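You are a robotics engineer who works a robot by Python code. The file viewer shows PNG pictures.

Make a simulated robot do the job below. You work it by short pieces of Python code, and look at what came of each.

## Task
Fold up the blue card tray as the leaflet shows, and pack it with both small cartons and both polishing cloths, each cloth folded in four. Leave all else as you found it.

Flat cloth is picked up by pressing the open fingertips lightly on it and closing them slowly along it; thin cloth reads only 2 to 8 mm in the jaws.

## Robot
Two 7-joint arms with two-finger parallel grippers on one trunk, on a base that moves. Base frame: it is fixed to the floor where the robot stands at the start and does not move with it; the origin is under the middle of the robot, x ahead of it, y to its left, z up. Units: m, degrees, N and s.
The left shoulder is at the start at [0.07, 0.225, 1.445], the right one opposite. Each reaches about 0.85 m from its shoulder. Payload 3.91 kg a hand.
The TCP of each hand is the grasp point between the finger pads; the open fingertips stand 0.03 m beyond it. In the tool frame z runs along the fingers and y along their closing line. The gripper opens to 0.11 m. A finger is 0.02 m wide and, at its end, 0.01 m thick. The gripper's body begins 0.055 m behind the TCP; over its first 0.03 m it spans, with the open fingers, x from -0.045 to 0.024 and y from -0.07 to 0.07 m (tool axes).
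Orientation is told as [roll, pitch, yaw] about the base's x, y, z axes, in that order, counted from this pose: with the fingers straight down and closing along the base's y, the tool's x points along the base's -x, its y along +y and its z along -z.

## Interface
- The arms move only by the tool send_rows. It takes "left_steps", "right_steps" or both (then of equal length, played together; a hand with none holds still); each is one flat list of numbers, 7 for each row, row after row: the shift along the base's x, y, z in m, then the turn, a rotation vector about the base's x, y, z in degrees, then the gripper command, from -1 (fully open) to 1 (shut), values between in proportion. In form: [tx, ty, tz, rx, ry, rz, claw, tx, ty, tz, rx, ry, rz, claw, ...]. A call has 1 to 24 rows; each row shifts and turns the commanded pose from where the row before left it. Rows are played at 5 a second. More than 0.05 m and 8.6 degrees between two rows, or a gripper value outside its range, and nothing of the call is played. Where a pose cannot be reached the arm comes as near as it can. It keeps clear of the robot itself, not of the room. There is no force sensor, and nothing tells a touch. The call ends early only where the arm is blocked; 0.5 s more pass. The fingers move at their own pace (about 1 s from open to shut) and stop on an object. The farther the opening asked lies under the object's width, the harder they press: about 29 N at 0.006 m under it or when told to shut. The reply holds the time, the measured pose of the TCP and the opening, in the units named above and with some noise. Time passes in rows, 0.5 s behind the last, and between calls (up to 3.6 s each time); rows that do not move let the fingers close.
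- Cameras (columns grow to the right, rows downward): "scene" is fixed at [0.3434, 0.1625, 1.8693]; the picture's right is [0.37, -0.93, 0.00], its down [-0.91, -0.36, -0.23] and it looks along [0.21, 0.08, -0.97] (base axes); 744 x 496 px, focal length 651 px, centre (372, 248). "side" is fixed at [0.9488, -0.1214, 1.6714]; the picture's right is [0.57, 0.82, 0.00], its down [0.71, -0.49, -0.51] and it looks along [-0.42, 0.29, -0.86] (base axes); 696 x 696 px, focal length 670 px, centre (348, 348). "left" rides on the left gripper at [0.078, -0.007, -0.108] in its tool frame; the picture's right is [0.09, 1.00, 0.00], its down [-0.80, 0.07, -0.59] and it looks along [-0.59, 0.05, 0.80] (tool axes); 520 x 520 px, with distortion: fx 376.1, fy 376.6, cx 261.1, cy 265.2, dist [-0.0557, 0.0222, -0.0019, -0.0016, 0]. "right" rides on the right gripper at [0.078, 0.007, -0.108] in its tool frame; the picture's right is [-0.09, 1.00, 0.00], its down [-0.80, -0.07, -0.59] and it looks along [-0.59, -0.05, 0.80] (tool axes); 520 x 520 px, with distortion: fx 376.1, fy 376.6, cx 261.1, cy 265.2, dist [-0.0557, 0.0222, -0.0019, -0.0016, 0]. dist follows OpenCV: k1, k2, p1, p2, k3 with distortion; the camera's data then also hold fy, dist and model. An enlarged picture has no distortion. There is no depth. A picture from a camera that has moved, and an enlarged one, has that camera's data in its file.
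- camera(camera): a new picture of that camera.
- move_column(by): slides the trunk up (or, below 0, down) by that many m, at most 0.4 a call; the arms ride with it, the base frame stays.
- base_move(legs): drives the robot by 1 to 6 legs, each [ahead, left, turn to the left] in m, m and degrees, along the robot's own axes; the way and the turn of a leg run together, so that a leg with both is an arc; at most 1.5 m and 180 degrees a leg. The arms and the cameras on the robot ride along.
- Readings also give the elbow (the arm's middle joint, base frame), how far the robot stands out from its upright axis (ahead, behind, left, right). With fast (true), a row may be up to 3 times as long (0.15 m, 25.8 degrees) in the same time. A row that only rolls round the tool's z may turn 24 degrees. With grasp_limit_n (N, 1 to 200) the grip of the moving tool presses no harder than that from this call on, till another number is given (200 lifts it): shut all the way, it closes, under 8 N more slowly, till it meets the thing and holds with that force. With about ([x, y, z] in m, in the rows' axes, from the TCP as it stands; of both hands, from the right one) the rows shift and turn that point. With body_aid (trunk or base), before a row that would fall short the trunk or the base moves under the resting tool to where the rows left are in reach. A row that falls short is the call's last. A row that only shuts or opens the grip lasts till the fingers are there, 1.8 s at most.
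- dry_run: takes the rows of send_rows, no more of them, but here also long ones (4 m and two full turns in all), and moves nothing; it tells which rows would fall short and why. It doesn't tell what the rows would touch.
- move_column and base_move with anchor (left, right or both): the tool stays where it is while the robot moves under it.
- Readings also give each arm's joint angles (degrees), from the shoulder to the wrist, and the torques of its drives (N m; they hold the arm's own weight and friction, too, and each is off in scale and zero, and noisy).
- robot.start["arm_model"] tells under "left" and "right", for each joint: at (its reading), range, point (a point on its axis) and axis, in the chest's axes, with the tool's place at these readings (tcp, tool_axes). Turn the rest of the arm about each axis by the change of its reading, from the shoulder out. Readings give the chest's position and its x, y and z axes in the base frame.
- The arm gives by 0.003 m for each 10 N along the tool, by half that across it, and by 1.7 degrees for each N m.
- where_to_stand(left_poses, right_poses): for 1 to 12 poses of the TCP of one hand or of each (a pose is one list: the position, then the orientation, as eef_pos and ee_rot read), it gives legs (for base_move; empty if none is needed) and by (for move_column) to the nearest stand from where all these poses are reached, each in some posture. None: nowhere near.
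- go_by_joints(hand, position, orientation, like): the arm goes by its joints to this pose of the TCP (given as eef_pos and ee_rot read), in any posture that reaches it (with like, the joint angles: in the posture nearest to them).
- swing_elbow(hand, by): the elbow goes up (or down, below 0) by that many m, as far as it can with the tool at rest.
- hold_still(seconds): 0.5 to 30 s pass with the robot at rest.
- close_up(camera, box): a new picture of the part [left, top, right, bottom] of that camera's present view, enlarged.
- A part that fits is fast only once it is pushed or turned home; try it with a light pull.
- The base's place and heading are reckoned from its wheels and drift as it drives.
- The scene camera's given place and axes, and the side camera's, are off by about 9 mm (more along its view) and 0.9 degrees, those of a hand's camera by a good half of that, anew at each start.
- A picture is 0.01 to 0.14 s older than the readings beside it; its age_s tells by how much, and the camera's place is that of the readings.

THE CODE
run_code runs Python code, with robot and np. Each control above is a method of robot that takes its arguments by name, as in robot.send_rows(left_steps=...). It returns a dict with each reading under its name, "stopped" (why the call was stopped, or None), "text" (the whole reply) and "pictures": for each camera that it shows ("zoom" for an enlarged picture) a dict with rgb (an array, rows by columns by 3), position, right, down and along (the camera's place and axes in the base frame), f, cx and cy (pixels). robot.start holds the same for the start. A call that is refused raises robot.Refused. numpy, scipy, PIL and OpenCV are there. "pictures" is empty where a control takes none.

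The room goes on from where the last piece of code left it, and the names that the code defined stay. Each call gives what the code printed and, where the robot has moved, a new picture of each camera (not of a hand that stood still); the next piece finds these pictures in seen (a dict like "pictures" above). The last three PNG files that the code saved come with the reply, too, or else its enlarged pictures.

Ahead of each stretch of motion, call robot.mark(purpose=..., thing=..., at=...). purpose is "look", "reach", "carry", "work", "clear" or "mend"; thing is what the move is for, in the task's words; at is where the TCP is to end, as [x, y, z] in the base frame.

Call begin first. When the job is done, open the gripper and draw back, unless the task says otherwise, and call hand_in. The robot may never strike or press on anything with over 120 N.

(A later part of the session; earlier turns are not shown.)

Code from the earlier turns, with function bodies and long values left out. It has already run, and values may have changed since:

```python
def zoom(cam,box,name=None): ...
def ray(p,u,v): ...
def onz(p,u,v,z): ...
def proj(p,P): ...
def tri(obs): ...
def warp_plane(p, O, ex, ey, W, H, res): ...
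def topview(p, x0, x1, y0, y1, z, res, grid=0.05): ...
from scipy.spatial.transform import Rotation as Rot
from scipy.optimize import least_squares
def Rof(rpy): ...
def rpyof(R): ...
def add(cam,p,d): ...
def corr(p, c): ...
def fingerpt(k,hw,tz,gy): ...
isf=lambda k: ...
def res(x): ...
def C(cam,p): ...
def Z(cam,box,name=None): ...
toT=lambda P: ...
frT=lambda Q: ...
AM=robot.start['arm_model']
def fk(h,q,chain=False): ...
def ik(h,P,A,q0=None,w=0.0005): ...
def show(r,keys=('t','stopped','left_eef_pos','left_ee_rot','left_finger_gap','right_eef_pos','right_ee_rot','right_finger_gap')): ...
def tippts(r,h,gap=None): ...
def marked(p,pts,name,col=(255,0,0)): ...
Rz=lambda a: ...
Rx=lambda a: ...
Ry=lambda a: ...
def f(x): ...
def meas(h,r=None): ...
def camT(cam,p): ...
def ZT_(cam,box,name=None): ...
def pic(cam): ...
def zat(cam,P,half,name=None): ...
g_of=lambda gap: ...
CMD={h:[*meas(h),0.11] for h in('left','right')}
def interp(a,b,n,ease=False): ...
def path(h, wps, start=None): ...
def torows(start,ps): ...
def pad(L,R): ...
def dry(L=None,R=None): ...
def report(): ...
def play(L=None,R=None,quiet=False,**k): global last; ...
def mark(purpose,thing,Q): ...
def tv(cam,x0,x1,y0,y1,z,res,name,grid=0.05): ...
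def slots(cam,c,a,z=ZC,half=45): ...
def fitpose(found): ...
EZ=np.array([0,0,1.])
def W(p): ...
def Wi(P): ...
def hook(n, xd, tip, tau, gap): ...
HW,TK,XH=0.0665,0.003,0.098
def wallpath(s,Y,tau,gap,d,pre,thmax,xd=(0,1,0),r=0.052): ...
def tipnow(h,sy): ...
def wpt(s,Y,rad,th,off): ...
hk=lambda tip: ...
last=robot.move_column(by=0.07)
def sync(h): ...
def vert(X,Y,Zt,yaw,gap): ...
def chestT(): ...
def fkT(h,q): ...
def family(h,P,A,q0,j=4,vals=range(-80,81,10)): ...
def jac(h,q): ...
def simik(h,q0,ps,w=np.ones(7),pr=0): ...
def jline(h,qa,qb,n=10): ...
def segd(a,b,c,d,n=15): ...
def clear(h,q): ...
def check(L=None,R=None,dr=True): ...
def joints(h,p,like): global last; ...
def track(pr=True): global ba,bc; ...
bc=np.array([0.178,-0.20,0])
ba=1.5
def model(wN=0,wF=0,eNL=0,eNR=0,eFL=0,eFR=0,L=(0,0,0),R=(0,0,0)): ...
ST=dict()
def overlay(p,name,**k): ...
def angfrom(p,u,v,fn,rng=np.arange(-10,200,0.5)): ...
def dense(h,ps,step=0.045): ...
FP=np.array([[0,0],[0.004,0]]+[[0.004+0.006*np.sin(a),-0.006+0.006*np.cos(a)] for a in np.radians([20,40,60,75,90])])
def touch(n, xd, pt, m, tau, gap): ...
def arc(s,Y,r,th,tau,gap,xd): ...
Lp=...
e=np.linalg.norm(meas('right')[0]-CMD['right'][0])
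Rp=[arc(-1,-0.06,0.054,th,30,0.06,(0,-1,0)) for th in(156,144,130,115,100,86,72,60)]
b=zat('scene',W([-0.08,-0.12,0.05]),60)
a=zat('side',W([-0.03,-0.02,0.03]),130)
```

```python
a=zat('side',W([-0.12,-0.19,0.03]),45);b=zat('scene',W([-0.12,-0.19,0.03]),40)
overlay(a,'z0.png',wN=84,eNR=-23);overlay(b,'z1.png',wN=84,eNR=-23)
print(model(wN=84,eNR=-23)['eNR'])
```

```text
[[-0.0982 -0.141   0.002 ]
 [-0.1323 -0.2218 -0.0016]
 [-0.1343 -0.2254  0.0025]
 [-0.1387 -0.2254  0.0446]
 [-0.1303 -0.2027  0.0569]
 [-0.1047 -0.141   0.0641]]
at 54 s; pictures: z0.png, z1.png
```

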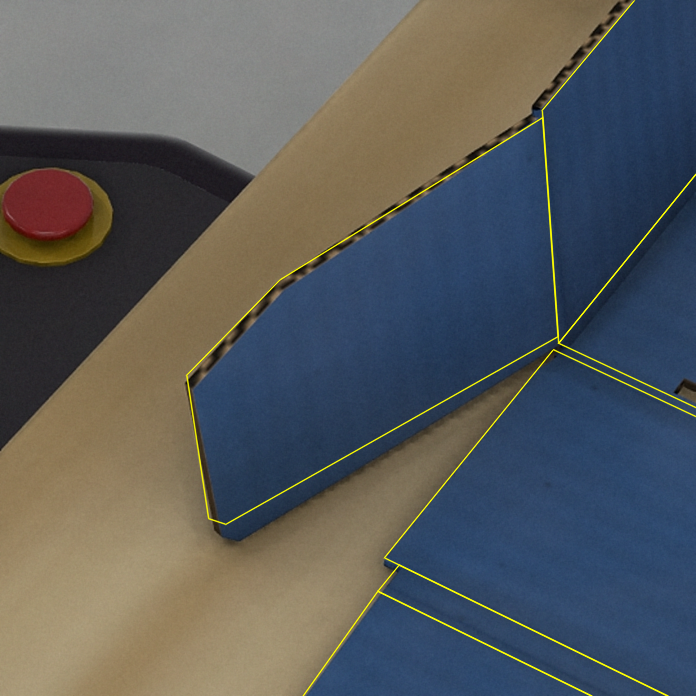

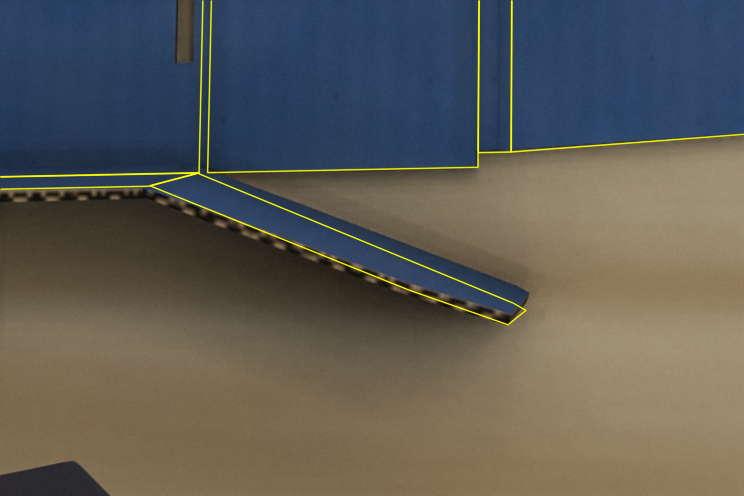

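```python
def pinchpose(P,n,xd,tau,gap):
    n=np.array(n,float);t=np.radians(tau);z=-np.cos(t)*EZ-np.sin(t)*n;xd=np.array(xd,float)
    return [W(P),Rz(ba)@np.stack([xd,np.cross(z,xd),z],1),gap]
def moved(p,c_new,a_new):
    Rr=Rz(a_new-ba);return [Rr@(p[0]-bc)+np.array(c_new),Rr@p[1],p[2]]
Pg=wpt(-1,-0.055,0.058,85,0.0016)
g1=pinchpose(Pg,[-1,0,0],(0,-1,0),5,0.04)
Rp1=dense('right',[g1],0.012)
CN,AN=np.array([0.09,-0.090,0]),-6
g2=moved([g1[0],g1[1],0.0],CN,AN)
Rp2=interp([g1[0],g1[1],0.0],g2,9,ease=True)
bc0,ba0=bc.copy(),ba
bc,ba=CN,AN
wpF,_=wallpath(1,0.125,28,0.09,0.013,0.001,115,xd=(0,1,0))
f0=wpF[0][1];print(f0[0])
bc,ba=bc0,ba0
Lp1=dense('left',[[CMD['left'][0]+[0,0,0.012],CMD['left'][1],0.06],[CMD['left'][0]+[0,0.01,0.05],CMD['left'][1],0.07]],0.02)
fpre=[f0[0]+[0.012,0.005,0.05],f0[1],0.09]
Lp2=path('left',[(*fpre,0.02)],start=Lp1[-1])
check(Lp1+[Lp1[-1]]*(len(Rp1)-len(Lp1))+Lp2+[p for _,p in wpF],Rp1+Rp2)
_=simik('right',last['right_joint angles'],Rp1+Rp2,pr=2);_=simik('left',last['left_joint angles'],Lp1+Lp2+[p for _,p in wpF],pr=2)
```

```text
[0.2334 0.0206 0.8557]
left n 29 clear 0.378 table 0.144 end q [  19.  -12.    9.   76.  -29. -126.  -68.] elbow [-0.11  0.03  1.07] margin [ 85.  11. 125.  32.  55. -11. 103.] maxstep 9.0 cam []
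right n 29 clear 0.126 table 0.168 end q [  7.  15. -74. 107.  60. -97. -70.] elbow [-0.19 -0.42  1.05] margin [45. 34. 73. 25. 24. 18. 64.] maxstep 9.0 cam []
left hand would fall short: row 4, 5, 6, 7, 8, 9, 10, 11, 12, 13, 14, 15, 16, 17, 18, 19, 20, 21, 22, 23, 24 (row 4: the arm would meet the robot's body; short by 0.018 m and 4.0 degrees; another posture of the arm reaches the last pose; with body_aid the robot looks for a place from which the rows are in reach)
1 [ -21.   11.  -34.  119.   49.  -69. -107.] elbow [-0.316 -0.408  1.061]
3 [ -10.   12.  -36.  112.   53.  -86. -107.] elbow [-0.262 -0.413  1.05 ]
5 [  -6.   12.  -39.  108.   53.  -93. -104.] elbow [-0.24  -0.413  1.049]
7 [ -4.  15. -47. 109.  55. -94. -96.] elbow [-0.233 -0.424  1.05 ]
9 [ -0.  16. -58. 109.  58. -95. -86.] elbow [-0.217 -0.431  1.052]
11 [  4.  16. -68. 108.  60. -96. -77.] elbow [-0.199 -0.43   1.053]
13 [  7.  15. -74. 107.  60. -97. -70.] elbow [-0.186 -0.424  1.053]
1 [ 21.  -8. -22.  66. -19. -88. -46.] elbow [-0.101  0.037  1.076]
3 [ 19.  -9. -19.  73. -21. -95. -47.] elbow [-0.108  0.034  1.073]
5 [  23.  -10.  -10.   69.  -23. -101.  -53.] elbow [-0.092  0.029  1.082]
7 [  27.  -10.   -3.   62.  -24. -106.  -59.] elbow [-0.07   0.031  1.093]
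9 [  33.   -9.    2.   54.  -25. -111.  -64.] elbow [-0.044  0.041  1.109]
11 [  41.   -6.    5.   42.  -24. -113.  -69.] elbow [-0.014  0.057  1.132]
13 [  40.   -5.    2.   35.  -23. -105.  -69.] elbow [-0.014  0.062  1.132]
15 [  39.   -5.    3.   39.  -24. -108.  -68.] elbow [-0.019  0.06   1.127]
17 [  37.   -6.    4.   45.  -25. -112.  -68.] elbow [-0.028  0.056  1.119]
19 [  34.   -7.    6.   51.  -26. -116.  -68.] elbow [-0.04   0.051  1.11 ]
21 [  31.   -9.    7.   58.  -27. -120.  -68.] elbow [-0.055  0.044  1.1  ]
23 [  27.  -10.    8.   65.  -28. -123.  -68.] elbow [-0.071  0.038  1.091]
25 [  24.  -11.    8.   70.  -28. -125.  -68.] elbow [-0.086  0.033  1.084]
27 [  21.  -11.    9.   74.  -29. -126.  -68.] elbow [-0.101  0.03   1.077]
28 [  19.  -12.    9.   76.  -29. -126.  -68.] elbow [-0.109  0.029  1.074]
at 54 s; pictures: scene, side
```

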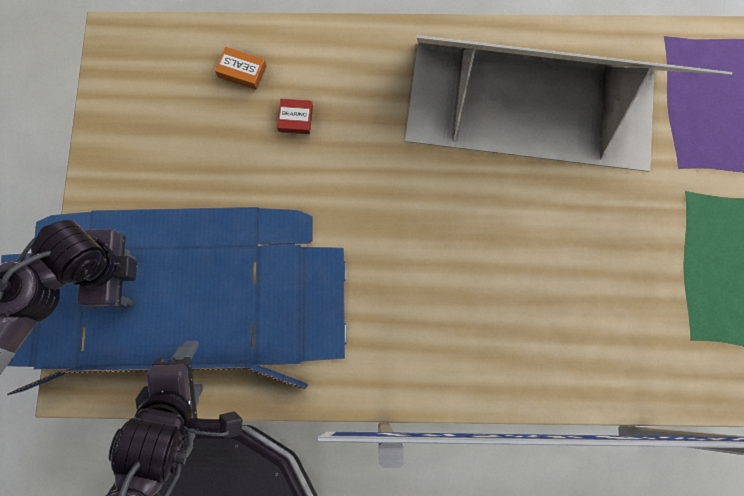

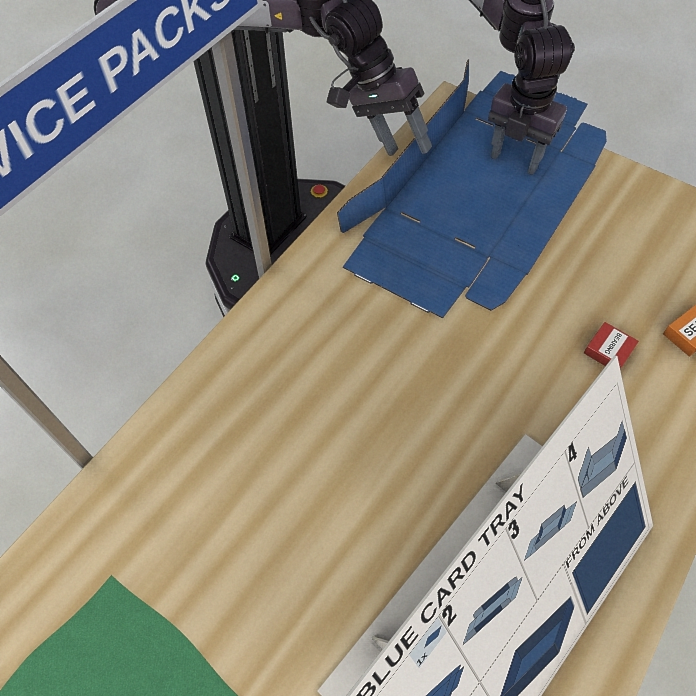

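```python
def tilt(p,axis,deg,about=None):
    Rr=Rot.from_rotvec(np.radians(deg)*np.array(axis,float)).as_matrix()
    return [p[0] if about is None else about+Rr@(p[0]-about),Rr@p[1],p[2]]
def famq(h,p,q0,j=4,vals=range(-70,71,14)):
    Rc,tc=chestT();Pc=Rc.T@(p[0]-tc);Ac=Rc.T@p[1];lo,hi=np.array(AM[h]['range']).T;out=[];q0=np.array(q0,float)
    for v in vals:
        def f(q):
            pp,a=fk(h,q);return np.r_[(pp-Pc)*10,Rot.from_matrix(a@Ac.T).as_rotvec(),np.radians(q[j]-v),0.001*np.radians(q-q0)]
        g=q0.copy();g[j]=v
        s=least_squares(f,np.clip(g,lo+1.1,hi-1.1),bounds=(lo+1,hi-1),x_scale=50,max_nfev=60)
        if np.linalg.norm(s.fun[:7])<0.01: out.append(s.x)
    return out
def summ(h,q0,ps):
    qs=np.array(simik(h,q0,ps));cl=np.array([clear(h,q) for q in qs]);lo,hi=np.array(AM[h]['range']).T
    return 'q0 %s end %s J2 %.0f..%.0f J6 %.0f..%.0f J5 %.0f..%.0f margin %.0f clear %.2f step %.0f'%(np.round(q0).astype(int),qs[-1].round().astype(int),qs[:,1].min(),qs[:,1].max(),qs[:,5].min(),qs[:,5].max(),qs[:,4].min(),qs[:,4].max(),np.minimum(qs-lo,hi-qs).min(),cl[:,0].min(),np.abs(np.diff(np.vstack([q0,qs]),axis=0)).max())
def foldpath(s,Y0,Y1,xd,gap,t0,t1,t2,thmax,d=0.016,pre=0.001,r=0.055):
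    n=np.array([s,0,0.]);out=[]
    for th in (0,3,7,12,18,25,32,39,46):
        tau=t0+(t1-t0)*th/80;t=np.radians(tau);z=-np.cos(t)*EZ-np.sin(t)*n
        tip=wpt(s,Y0,HW-pre,th,TK)+d*z;out.append((th,hook(n,xd,tip,tau,gap)))
    b=wpt(s,Y0+(Y1-Y0)*.4,r,80,TK)
    for k in range(1,5):
        th=46+34*k/4;out.append((th,hook(n,xd,tip+(b-tip)*k/4+0.003*np.sin(np.pi*k/4)*EZ,t0+(t1-t0)*th/80,gap)))
    m=int(np.ceil((thmax-80)/11))
    for th in np.linspace(80,thmax,m+1)[1:]:
        u=(th-80)/(thmax-80);out.append((th,arc(s,Y0+(Y1-Y0)*min(1,.4+u),r,th,t1+(t2-t1)*u,gap,xd)))
    return out
bc,ba=CN,AN
fp=foldpath(1,0.125,0.10,(0,1,0),0.07,18,6,8,158);f0=fp[0][1]
bc,ba=bc0,ba0
fpre=[f0[0]+[0.012,0.005,0.05],f0[1],0.07]
after=path('left',[(f0[0]+[0.008,0,0],None,None,0.02)],start=fpre)+[p for _,p in fp]
for q in famq('left',fpre,[30,5,-10,60,-20,-105,-70]): print(summ('left',q,after))
for rho in (0,4,8):
    mid=tilt([Lp1[-1][0]+[0,0.01,0],Lp1[-1][1],0.07],[1,0,0],rho)
    Lp=dense('left',[Lp1[0],mid,fpre],0.02);print(rho,summ('left',last['left_joint angles'],Lp+after))
```

```text
q0 [  44   -4   13   34  -70 -106  -29] end [  13  -27   30   84  -90 -124  -29] J2 -28..-0 J6 -126..-90 J5 -90..-57 margin -11 clear 0.41 step 6
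q0 [  39   -6   12   44  -56 -108  -43] end [   7  -19   18   89  -73 -114  -38] J2 -21..-1 J6 -117..-94 J5 -73..-49 margin -2 clear 0.44 step 5
q0 [  35   -6    8   50  -42 -108  -55] end [   2  -14    8   93  -54 -109  -49] J2 -15..-3 J6 -112..-96 J5 -54..-39 margin 3 clear 0.45 step 5
q0 [  33   -5    4   54  -28 -107  -67] end [   0   -9    1   95  -35 -106  -61] J2 -10..-4 J6 -110..-98 J5 -35..-26 margin 5 clear 0.46 step 5
q0 [  32   -5   -1   56  -14 -107  -78] end [  -1   -4   -6   97  -17 -105  -73] J2 -6..-4 J6 -108..-98 J5 -17..-13 margin 7 clear 0.46 step 5
q0 [  31   -4   -6   57    0 -107  -89] end [  -1   -1  -12   98    1 -105  -85] J2 -4..-1 J6 -108..-98 J5 0..1 margin 7 clear 0.46 step 5
q0 [  32   -3  -10   56   14 -107 -100] end [   1    3  -18   97   19 -105  -96] J2 -5..3 J6 -108..-98 J5 13..19 margin 7 clear 0.46 step 5
q0 [  33   -3  -15   54   28 -107 -111] end [   3    6  -25   95   37 -107 -108] J2 -6..7 J6 -110..-98 J5 27..37 margin 5 clear 0.46 step 5
q0 [  36   -3  -19   50   42 -108 -123] end [   8   10  -32   92   56 -109 -120] J2 -7..11 J6 -113..-96 J5 39..56 margin 2 clear 0.46 step 5
q0 [  39   -4  -22   44   56 -108 -135] end [  14   14  -42   89   74 -115 -131] J2 -9..15 J6 -118..-94 J5 49..74 margin -3 clear 0.46 step 5
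q0 [  44   -6  -22   34   70 -106 -149] end [  21   18  -53   84   90 -123 -139] J2 -11..19 J6 -126..-90 J5 57..90 margin -11 clear 0.45 step 7
0 q0 [ 20  -8 -22  66 -19 -88 -45] end [   0   -8    1   96  -34 -106  -62] J2 -10..-4 J6 -109..-88 J5 -34..-19 margin 6 clear 0.38 step 5
4 q0 [ 20  -8 -22  66 -19 -88 -45] end [   0   -8    0   96  -34 -106  -62] J2 -10..-4 J6 -109..-88 J5 -34..-19 margin 6 clear 0.38 step 5
8 q0 [ 20  -8 -22  66 -19 -88 -45] end [   0   -8    0   96  -33 -106  -63] J2 -10..-4 J6 -109..-88 J5 -33..-19 margin 6 clear 0.37 step 5
at 54 s; pictures: none, as the robot has not moved
```

```python
def lean(p,rho,about=None): return tilt(p,[1,0,0],rho,about=p[0]+0.03*p[1][:,2] if about is None else about)
for rho in (5,8,11):
    Lp=dense('left',[[CMD['left'][0]+[0,0,0.014],CMD['left'][1],0.06],lean([CMD['left'][0]+[0,0.012,0.035],CMD['left'][1],0.07],rho*.7),lean(fpre,rho)],0.02)
    aft=[lean(p,rho) for p in after]
    print(rho,summ('left',last['left_joint angles'],Lp+aft));dry(L=Lp);dry(L=Lp[:4]+Lp[-1:]+aft)
dry(R=Rp1+Rp2)
```

```text
5 q0 [ 20  -8 -22  66 -19 -88 -45] end [   1   -4   -6   95  -32 -107  -58] J2 -8..-3 J6 -110..-88 J5 -32..-19 margin 5 clear 0.37 step 5
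every row is in reach
every row is in reach
8 q0 [ 20  -8 -22  66 -19 -88 -45] end [   2   -2  -10   94  -30 -108  -55] J2 -8..-2 J6 -111..-88 J5 -30..-18 margin 4 clear 0.37 step 5
every row is in reach
every row is in reach
11 q0 [ 20  -8 -22  66 -19 -88 -45] end [   3    0  -13   93  -29 -109  -53] J2 -8..-0 J6 -112..-88 J5 -29..-17 margin 3 clear 0.36 step 5
every row is in reach
every row is in reach
every row is in reach
at 54 s; pictures: scene, side
```

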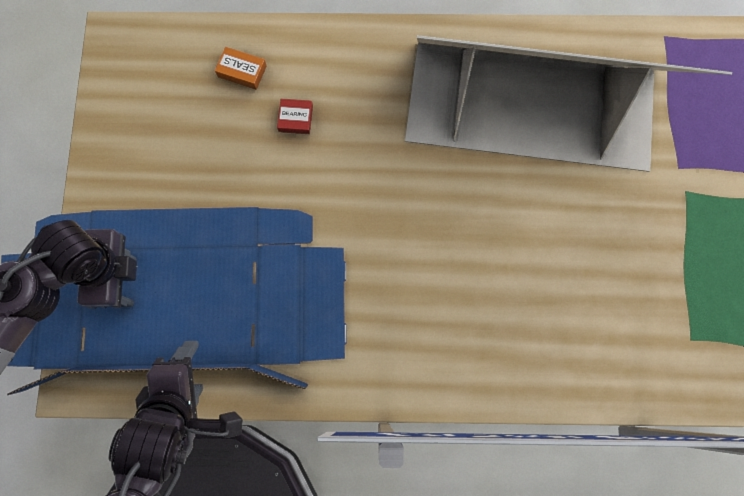

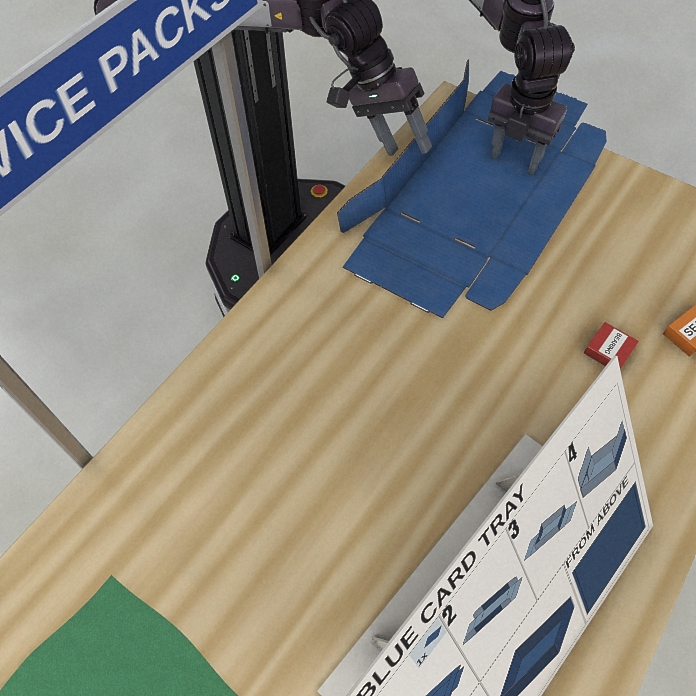

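```python
RHO=6
Lp=dense('left',[[CMD['left'][0]+[0,0,0.014],CMD['left'][1],0.06],lean([CMD['left'][0]+[0,0.012,0.04],CMD['left'][1],0.07],RHO*.8),lean(fpre,RHO)],0.02)
Rp=Rp1+[[g1[0],g1[1],0.02],[g1[0],g1[1],0.0]]+[[g1[0],g1[1],0.0]]*3
print(len(Lp),len(Rp));assert check(Lp,Rp)
mark('reach','near long wall of the blue card tray',g1[0])
play(Lp,Rp)
assert last['right_finger_gap']<0.008
mark('carry','blue card tray',g2[0])
play(R=Rp2)
bc,ba=CN.copy(),AN;track()
a=zat('side',W([0,0,0.03]),130);overlay(a,'z0.png',wN=85,eNR=-22,eNL=-22)
```

```text
11 9
left n 11 clear 0.369 table 0.165 end q [  34.   -4.   -3.   53.  -25. -108.  -64.] elbow [-0.04  0.06  1.11] margin [ 87.  15. 123.  51.  59.   7. 108.] maxstep 4.0 cam []
right n 11 clear 0.148 table 0.168 end q [  -6.   11.  -36.  107.   52.  -93. -106.] elbow [-0.24 -0.41  1.05] margin [ 45.  34. 111.  25.  31.  22.  64.] maxstep 9.0 cam []
every row is in reach
t 57.3
left pos [0.2467 0.0225 0.8929] err mm [-1.4  0.2 -0.4] rot err [-0.   0.2 -0.2] gap 0.0699 q [31.8, -4.6, -2.7, 56.6, -26.3, -109.2, -63.4] tq [15.98, -1.55, 0.28, 7.5, -0.08, -0.37, 0.02] elbow [-0.045  0.063  1.101]
right pos [ 0.0765 -0.2557  0.879 ] err mm [ 1.3 -0.4 -0.8] rot err [ 0.  -0.   0.1] gap 0.0022 q [-7.2, 11.9, -36.0, 108.9, 50.8, -92.9, -105.4] tq [4.26, -1.43, 0.94, 7.25, -0.1, 0.01, 0.14] elbow [-0.243 -0.411  1.049]
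t 59.5
left pos [0.2466 0.0229 0.8928] err mm [-1.5  0.5 -0.5] rot err [-0.   0.2 -0.2] gap 0.0699 q [31.8, -4.6, -2.7, 56.5, -26.3, -109.1, -63.4] tq [16.33, -1.97, 0.32, 7.39, -0.03, -0.32, -0.01] elbow [-0.045  0.063  1.101]
right pos [-0.019  -0.1339  0.8789] err mm [ 0.9 -0.1 -0.9] rot err [-0.1 -0.1  0.1] gap 0.0022 q [7.0, 16.6, -75.4, 108.3, 60.4, -96.5, -68.7] tq [3.33, -4.44, 2.01, 6.9, -0.24, -0.03, 0.01] elbow [-0.181 -0.428  1.055]
tray [ 0.0881 -0.0899] -5.97 res 0.5 n 7 moved [-1.9  0.1] 0.03
at 60 s; pictures: scene, right, left, side, z0.png
```

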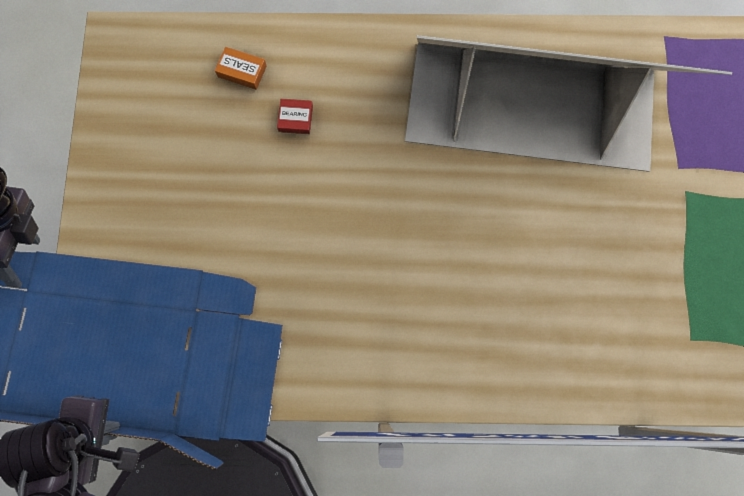

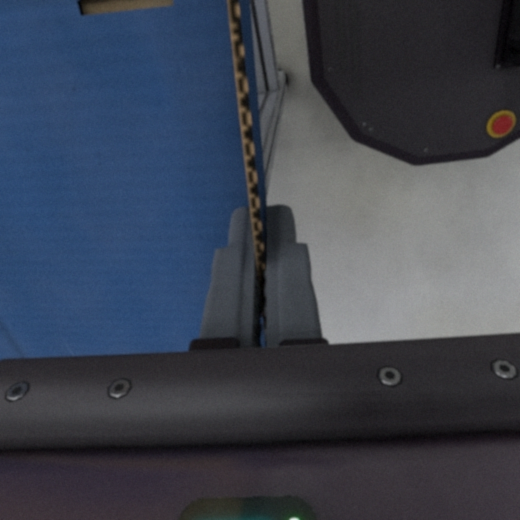

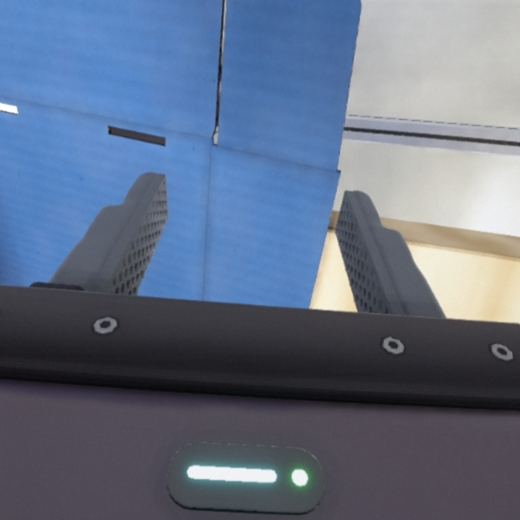

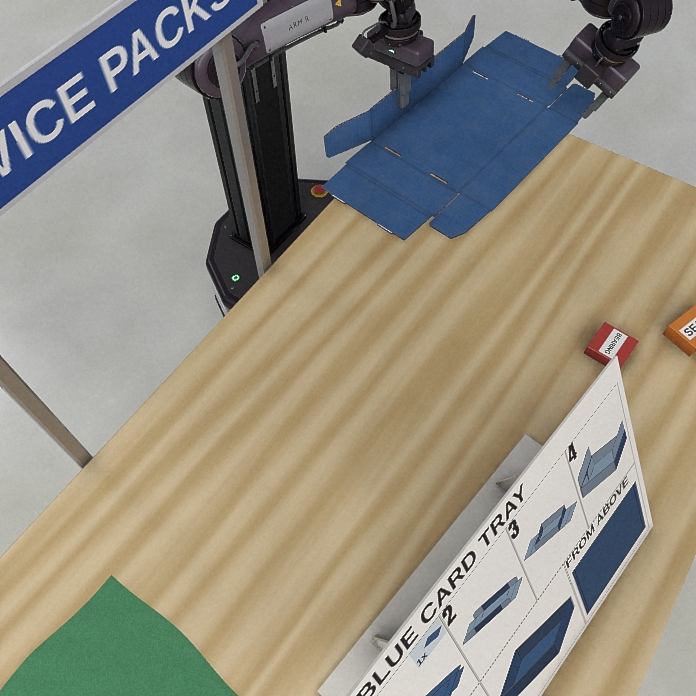

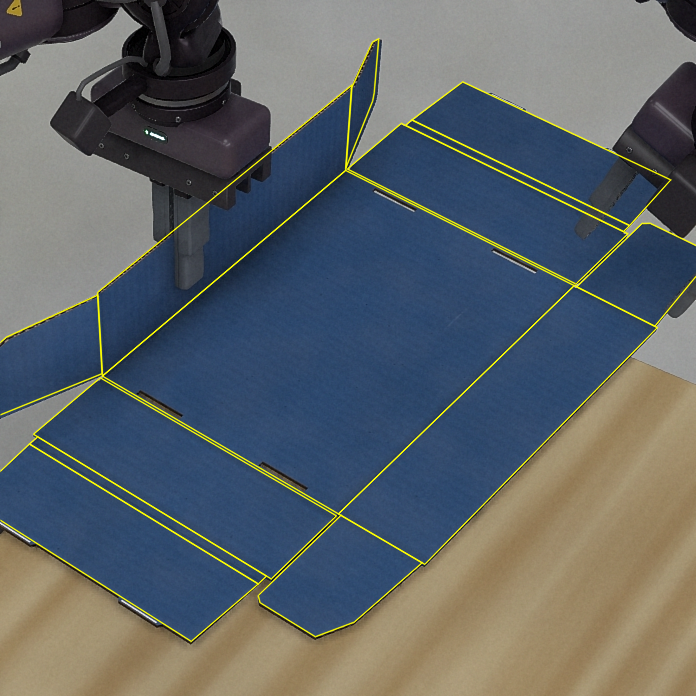

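```python
fp=[(th,lean(p,RHO)) for th,p in foldpath(1,0.128,0.10,(0,1,0),0.07,18,6,8,160)];f0=fp[0][1]
tipF=f0[0]+f0[1]@np.array([0,0.036,0.03]);print('far tip',tipF,'finger side V',(tipF+f0[1]@np.array([-0.0096,0,-0.016]))[1])
Rp=dense('right',[[CMD['right'][0],CMD['right'][1],0.02],[CMD['right'][0]+[0,0,0.008],CMD['right'][1],0.045],[CMD['right'][0]+[-0.003,0,0.045],CMD['right'][1],0.06],vert(-0.075,-0.058,0.08,90,0.06),vert(-0.035,-0.06,0.072,90,0.06),vert(-0.025,-0.06,0.04,90,0.06),vert(-0.025,-0.06,0.008,90,0.06),vert(-0.025,-0.06,-0.003,90,0.06),vert(-0.025,-0.06,-0.012,90,0.06)],0.03)
out=Rz(ba)@[0.012,0,0]
Lp=[CMD['left']]*5+path('left',[(f0[0]+out+[0,0,0.02],f0[1],0.07,0.015),(f0[0]+out*.8,None,None,0.01),(f0[0]+out*0.3,None,None,0.006)])
assert check(Lp,Rp);check(Lp+[p for _,p in fp],Rp)
mark('reach','far long wall of the blue card tray',Lp[-1][0])
play(Lp,Rp);track()
a=zat('side',W([0,0,0.03]),130);overlay(a,'z0.png',wN=75,eNR=-22,eNL=-22)
ZT_('left',(260,120,460,320),'z1.png');
```

```text
far tip [0.2593 0.0221 0.8036] finger side V 0.01051933476946518
left n 14 clear 0.484 table 0.142 end q [  33.   -3.   -7.   48.  -25. -100.  -63.] elbow [-0.04  0.07  1.1 ] margin [ 99.  19. 140.  43.  58.   7. 109.] maxstep 3.0 cam []
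right n 14 clear 0.078 table 0.148 end q [  1.   1. -50.  91.  59. -91. -93.] elbow [-0.2  -0.35  1.04] margin [67. 24. 65. 29. 24.  4. 79.] maxstep 6.0 cam []
every row is in reach
left n 33 clear 0.437 table 0.142 end q [  -0.   -4.   -7.   96.  -32. -107.  -56.] elbow [-0.2   0.07  1.05] margin [ 66.  18. 140.  43.  52.   4. 109.] maxstep 5.0 cam []
right n 33 clear 0.078 table 0.148 end q [  1.   1. -50.  91.  59. -91. -93.] elbow [-0.2  -0.35  1.04] margin [67. 24. 65. 29. 24.  4. 79.] maxstep 6.0 cam []
every row is in reach
t 63.1
left pos [0.2351 0.0202 0.844 ] err mm [-3.   0.   0.7] rot err [ 0.  -0.1 -0.2] gap 0.0703 q [31.7, -2.9, -6.5, 48.7, -25.4, -100.2, -62.3] tq [15.21, -2.33, 0.25, 6.09, 0.0, -0.56, -0.03] elbow [-0.045  0.07   1.102]
right pos [ 0.0574 -0.1462  0.8527] err mm [ 0.4  0.7 12.5] rot err [ 0.2 -0.  -0.1] gap 0.0599 q [1.9, 2.6, -50.9, 93.1, 56.3, -93.9, -89.6] tq [-1.38, -1.42, -0.38, -3.3, -0.58, 0.93, 0.11] elbow [-0.199 -0.359  1.046]
tray [ 0.0879 -0.0897] -5.97 res 0.6 n 7 moved [-0.2  0.2] 0.0
at 63 s; pictures: scene, right, left, side, z0.png, z1.png
```

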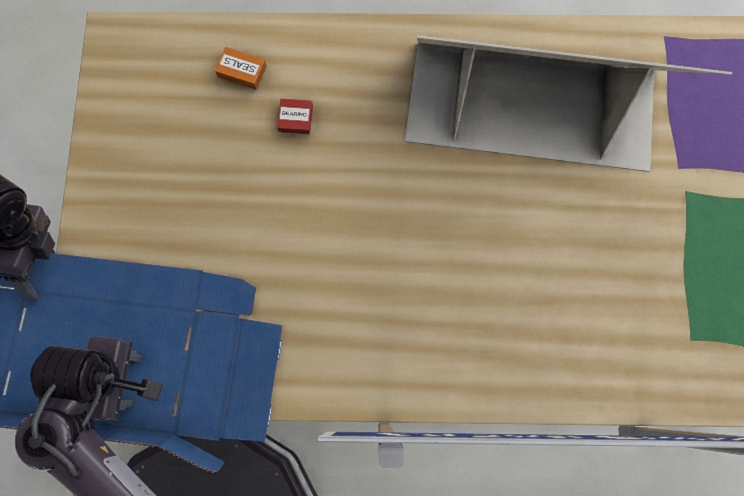

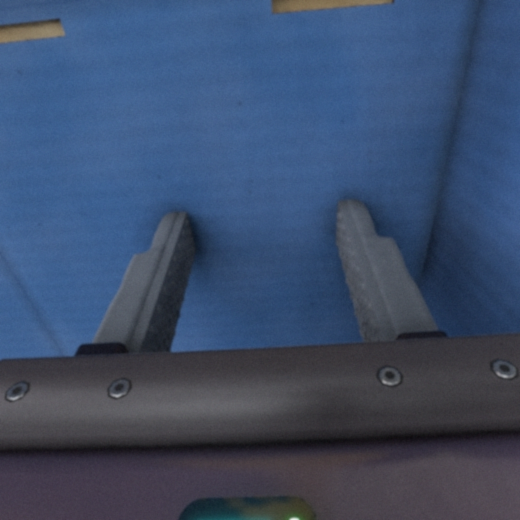

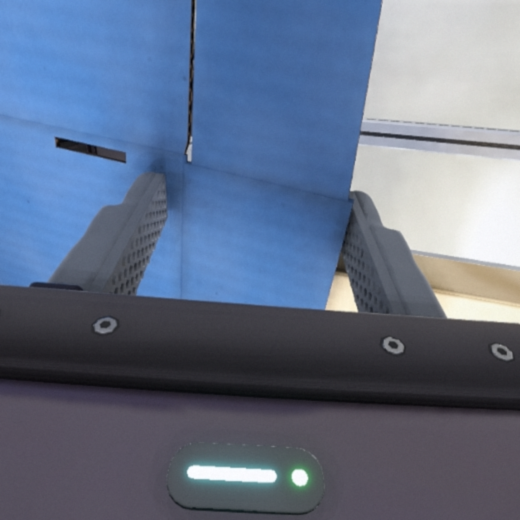

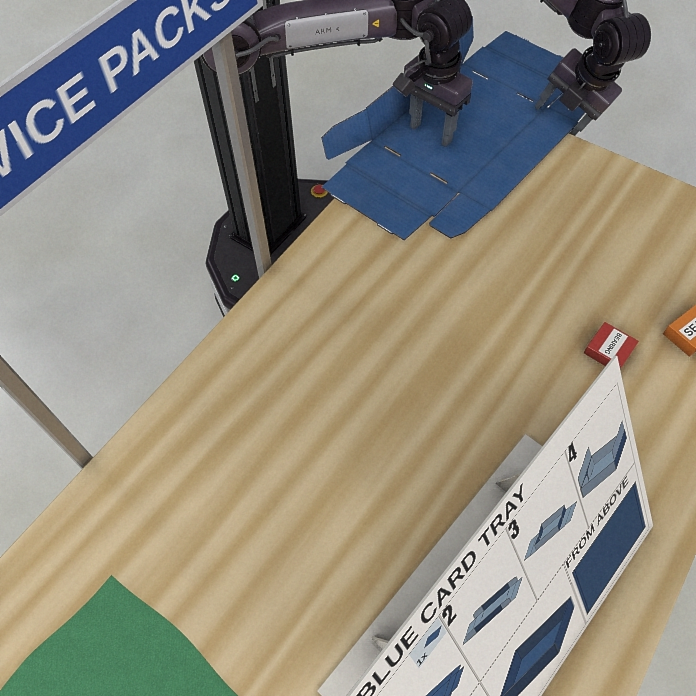

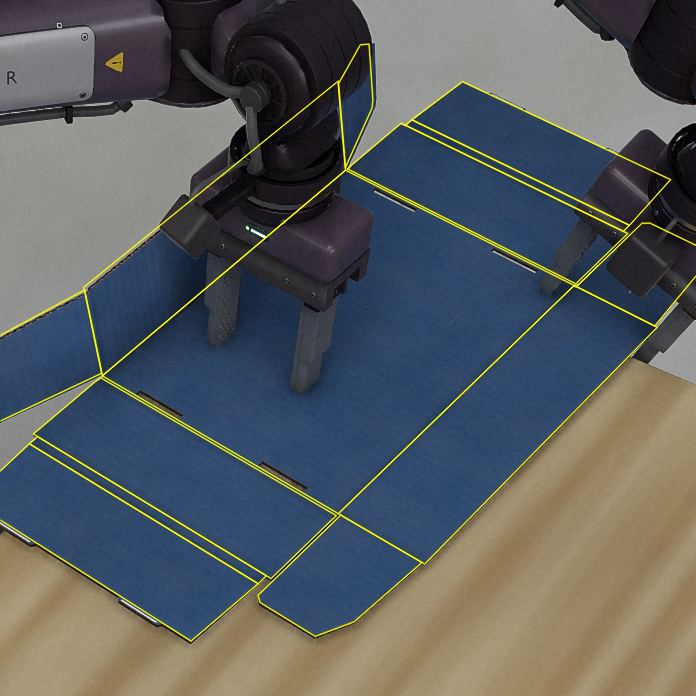

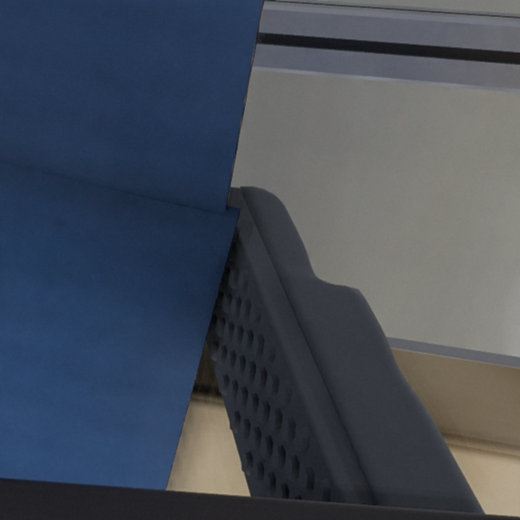

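```python
off=Rz(ba)@[0.0022,0,0]
Lp=dense('left',[[p[0]+off,p[1],p[2]] for th,p in fp if th<=46])
mark('work','far long wall of the blue card tray',fp[-1][1][0])
play(L=Lp);track()
a=zat('side',W([0.03,0,0.03]),130);overlay(a,'z0.png',wN=75,eNR=-22,eNL=-22,wF=46)
```

```text
t 65.3
left pos [0.2138 0.0233 0.8871] err mm [-2.4  1.  -0.5] rot err [-0.2 -0.   0.1] gap 0.0709 q [20.3, -3.8, -3.5, 72.6, -29.4, -106.9, -61.2] tq [12.84, -2.57, 0.11, 7.88, -0.1, -0.97, -0.01] elbow [-0.097  0.067  1.072]
right pos [ 0.0573 -0.146   0.8527] err mm [ 0.3  0.9 12.5] rot err [0.1 0.1 0.1] gap 0.0599 q [2.1, 2.8, -51.2, 93.2, 56.3, -94.2, -89.5] tq [-0.54, -0.87, -0.18, -2.6, -0.42, 1.33, 0.21] elbow [-0.199 -0.36   1.046]
tray [ 0.0876 -0.0894] -5.79 res 0.6 n 7 moved [-0.3  0.3] 0.18
at 65 s; pictures: scene, left, side, z0.png
```

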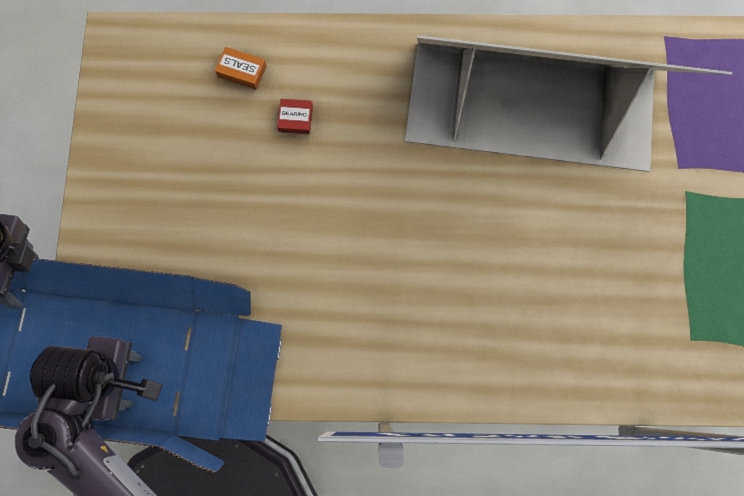

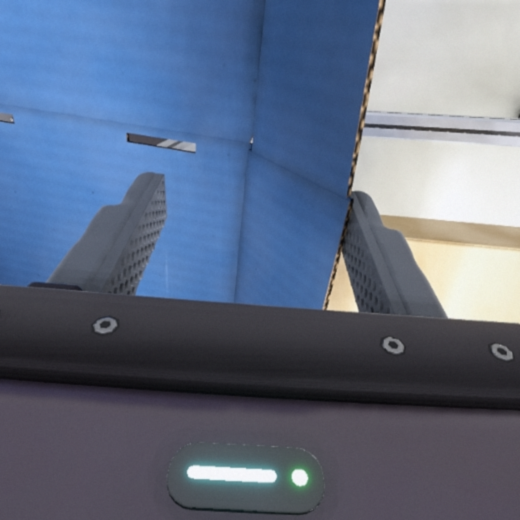

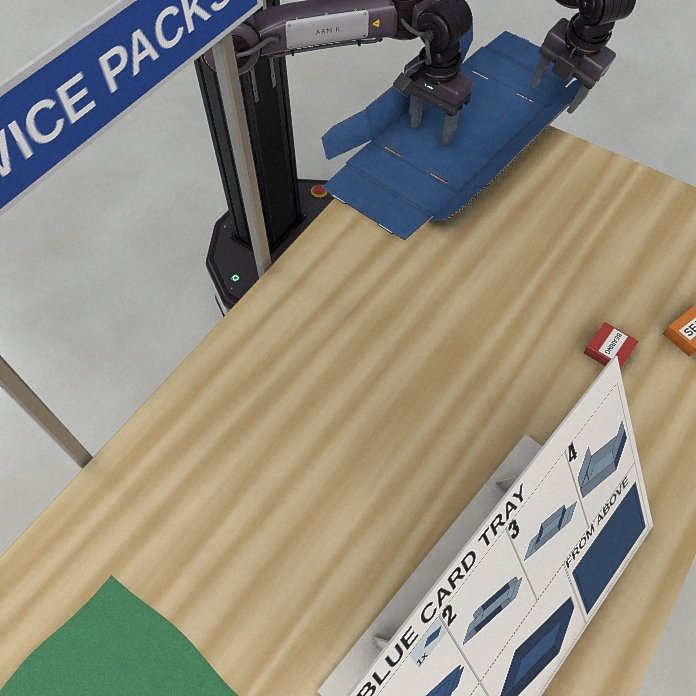

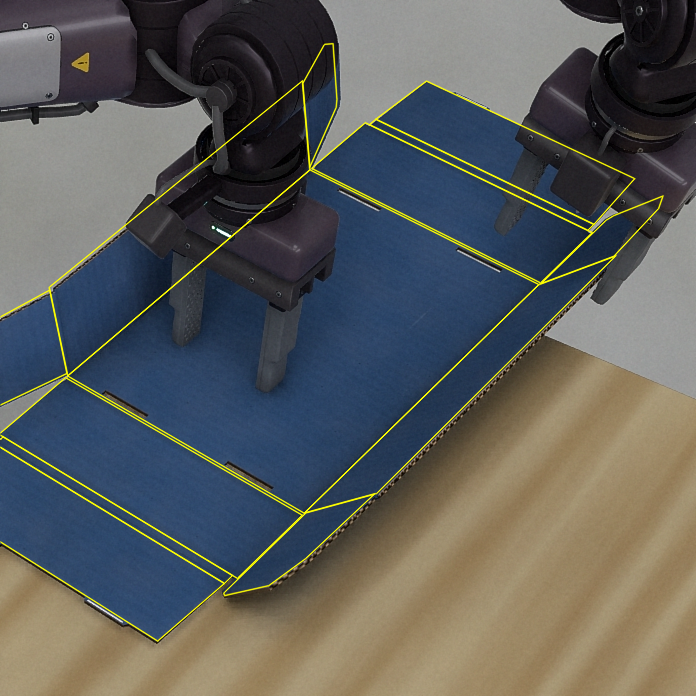

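```python
off=Rz(ba)@[0.001,0,0]
Lp=dense('left',[[p[0]+off,p[1],p[2]] for th,p in fp if th>46]);Lp+=[Lp[-1]]*3
assert check(L=Lp)
play(L=Lp)
a=zat('side',W([0.03,0,0.03]),130);overlay(a,'z0.png',wN=75,eNR=-22,eNL=-22,wF=153,eFR=-35,eFL=-35)
Lp=[lean(arc(1,0.10,0.055,th,t,0.07,(0,1,0)),RHO) for th,t in((146,7),(130,6),(114,4),(98,2),(82,0),(68,0),(58,0))]
assert check(L=Lp)
mark('clear','far long wall of the blue card tray',Lp[-1][0])
play(L=Lp);track()
a=zat('side',W([0.03,0,0.03]),130);overlay(a,'z1.png',wN=75,eNR=-22,eNL=-22,wF=75,eFR=-20,eFL=-20)
b=zat('scene',W([0.0,-0.12,0.03]),80);overlay(b,'z2.png',wN=75,eNR=-22,eNL=-22,wF=75,eFR=-20,eFL=-20)
```

```text
left n 15 clear 0.437 table 0.167 end q [   1.   -4.   -7.   95.  -32. -107.  -56.] elbow [-0.2   0.07  1.05] margin [ 67.  18. 140.  49.  52.   5. 111.] maxstep 4.0 cam []
every row is in reach
t 68.6
left pos [0.1152 0.0042 0.8873] err mm [-0.2 -0.5  9. ] rot err [-0.3 -1.9  0.4] gap 0.0703 q [-0.6, -3.5, -7.4, 97.7, -32.0, -107.2, -55.8] tq [0.53, -1.13, -1.07, 0.66, -0.02, -0.77, -0.14] elbow [-0.203  0.068  1.046]
right pos [ 0.0573 -0.1459  0.8527] err mm [ 0.3  1.  12.5] rot err [ 0.2 -0.   0.1] gap 0.0599 q [2.1, 2.4, -50.7, 92.9, 56.1, -94.0, -89.8] tq [-1.16, -0.59, -0.29, -2.49, -0.38, 0.82, 0.18] elbow [-0.198 -0.358  1.046]
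left n 7 clear 0.436 table 0.168 end q [  11.   -2.   -9.   87.  -31. -101.  -55.] elbow [-0.15  0.07  1.06] margin [ 67.  19. 138.  48.  52.   6. 115.] maxstep 3.0 cam []
every row is in reach
t 71.5
left pos [ 0.1893 -0.0024  0.8975] err mm [-1.8  0.1  0.4] rot err [ 0.   0.1 -0. ] gap 0.0699 q [10.4, -1.7, -9.4, 88.0, -31.3, -101.4, -55.0] tq [11.44, -2.13, 0.18, 7.28, 0.09, -0.04, 0.02] elbow [-0.146  0.077  1.054]
right pos [ 0.0573 -0.1458  0.8527] err mm [ 0.4  1.1 12.5] rot err [ 0.2 -0.   0.1] gap 0.0599 q [2.1, 2.6, -50.9, 93.0, 56.2, -94.1, -89.7] tq [-0.97, -1.12, 0.29, -2.67, -0.45, 1.16, 0.15] elbow [-0.198 -0.359  1.046]
tray [ 0.0878 -0.0893] -5.83 res 0.7 n 6 moved [0.2 0.1] -0.04
at 72 s; pictures: scene, left, side, z0.png, z1.png, z2.png
```

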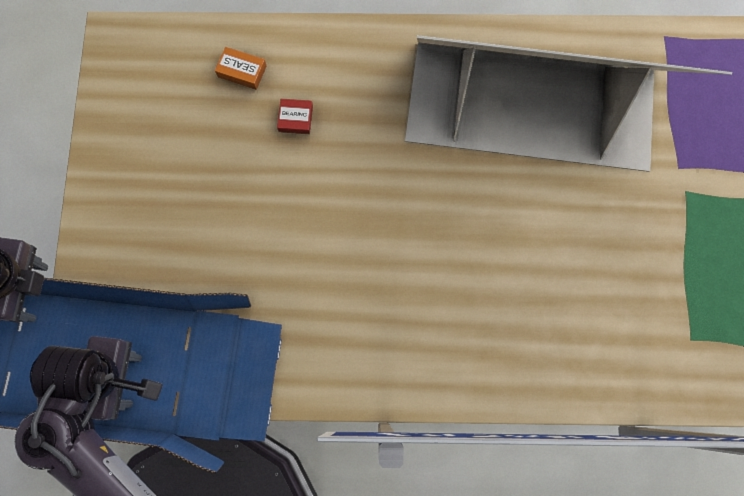

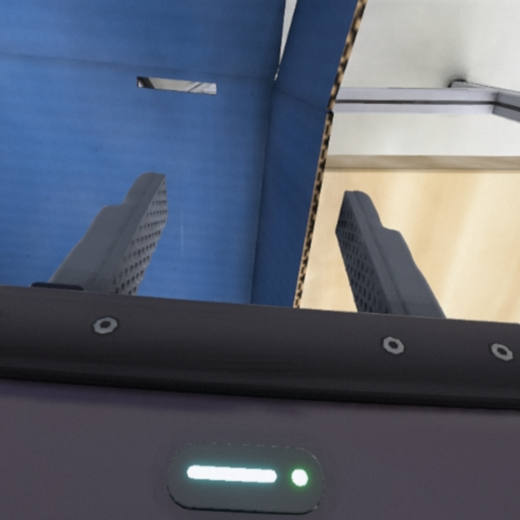

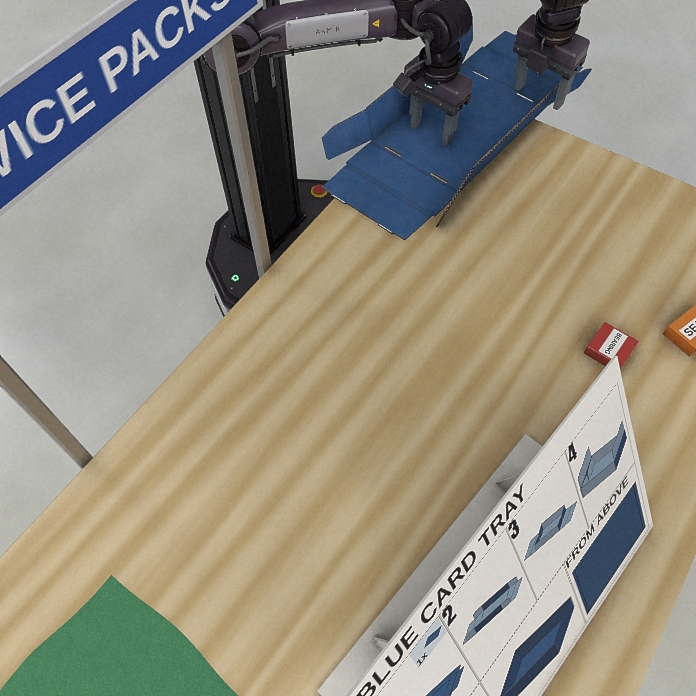

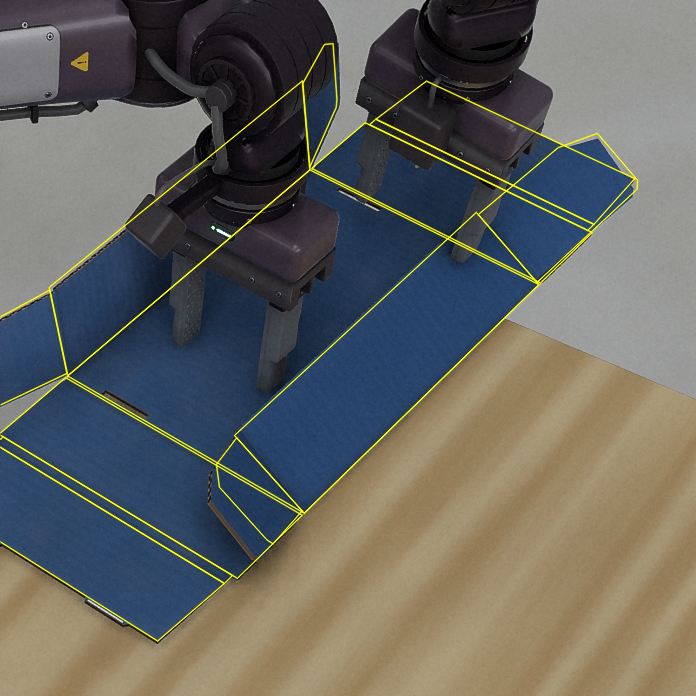

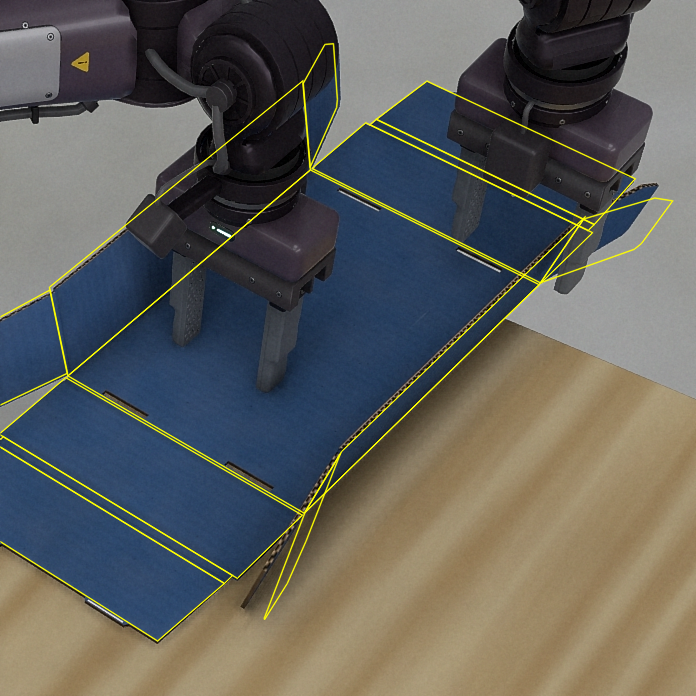

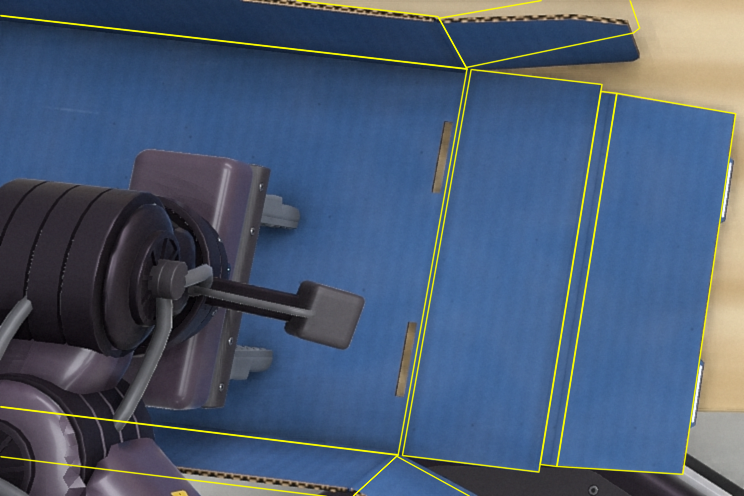

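```python
ST.update(wN=76,wF=76,eNR=-22,eNL=-22,eFR=-10,eFL=-10)
def earpt(s,sy,beta,l=0.06,Zt=0.018):
    b=np.radians(beta);Xh=0.098+(0.016 if beta<0 else 0.016-0.016*min(beta,50)/50 if beta<90 else 0.005*(beta-90)/80)
    v=np.array([-s*np.sin(b),sy*np.cos(b),0]);m=np.array([s*np.cos(b),sy*np.sin(b),0])
    c=(0.013 if beta<45 else 0.0105)*abs(m[0])+0.0098*abs(m[1])+0.003
    return np.array([s*Xh,sy*0.141,Zt])+v*l+m*c
def pusher(P,yaw,rho=0,gap=0.0):
    p=vert(P[0],P[1],P[2],yaw,gap);return lean(p,rho) if rho else p
def sweep(s,sy,b0,yaw,rho,bmax=174,back=True):
    bs=list(np.linspace(b0,160,int((160-b0)/17)+1))+[169,bmax,bmax]
    ps=[pusher(earpt(s,sy,b),yaw,rho) for b in bs]
    bk=[pusher(earpt(s,sy,b),yaw,rho) for b in (155,130,105,80,62)]
    return ps,bk
RH=4
a0=earpt(1,1,-28)
Lp0=dense('left',[pusher([0.098,0.105,0.078],-90,RH,0.07),pusher([0.125,0.15,0.082],-90,RH,0.03),pusher([a0[0],a0[1]-0.005,0.078],-90,RH,0.0),pusher([a0[0]+0.004,a0[1],0.05],-90,RH,0.0),pusher(a0,-90,RH)],0.025)
Lp1,Lb1=sweep(1,1,-15,-90,RH)
a1=earpt(-1,1,-40)
Lp2=path('left',[(*pusher(P,-90,RH),0.04) for P in([0.0,0.215,0.02],[-0.08,0.255,0.02],[-0.15,0.255,0.02],[-0.178,0.22,0.018],a1)],start=Lb1[-1])
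Lp3,Lb3=sweep(-1,1,-25,-90,RH)
print(a0,a1,earpt(1,1,174))
print(summ('left',last['left_joint angles'],Lp0+Lp1+Lb1+Lp2+Lp3+Lb3))
check(L=Lp0+Lp1);dry(L=Lp0[::3]+Lp1[::4]+Lb1[-1:]+Lp2[::2]+Lp3[::2]+Lp3[-1:])
```

```text
[0.159 0.185 0.018] [-0.1673  0.1746  0.018 ] [0.0826 0.0828 0.018 ]
q0 [  10   -2   -9   88  -31 -101  -55] end [-17  -2   9 112 -40 -95 -65] J2 -13..5 J6 -106..-84 J5 -47..-31 margin 9 clear 0.43 step 7
left n 25 clear 0.443 table 0.166 end q [  9.  -1. -11.  85. -31. -96. -53.] elbow [-0.16  0.08  1.05] margin [ 65.  18. 136.  48.  48.   9. 106.] maxstep 6.0 cam []
every row is in reach
every row is in reach
at 72 s; pictures: scene, side
```

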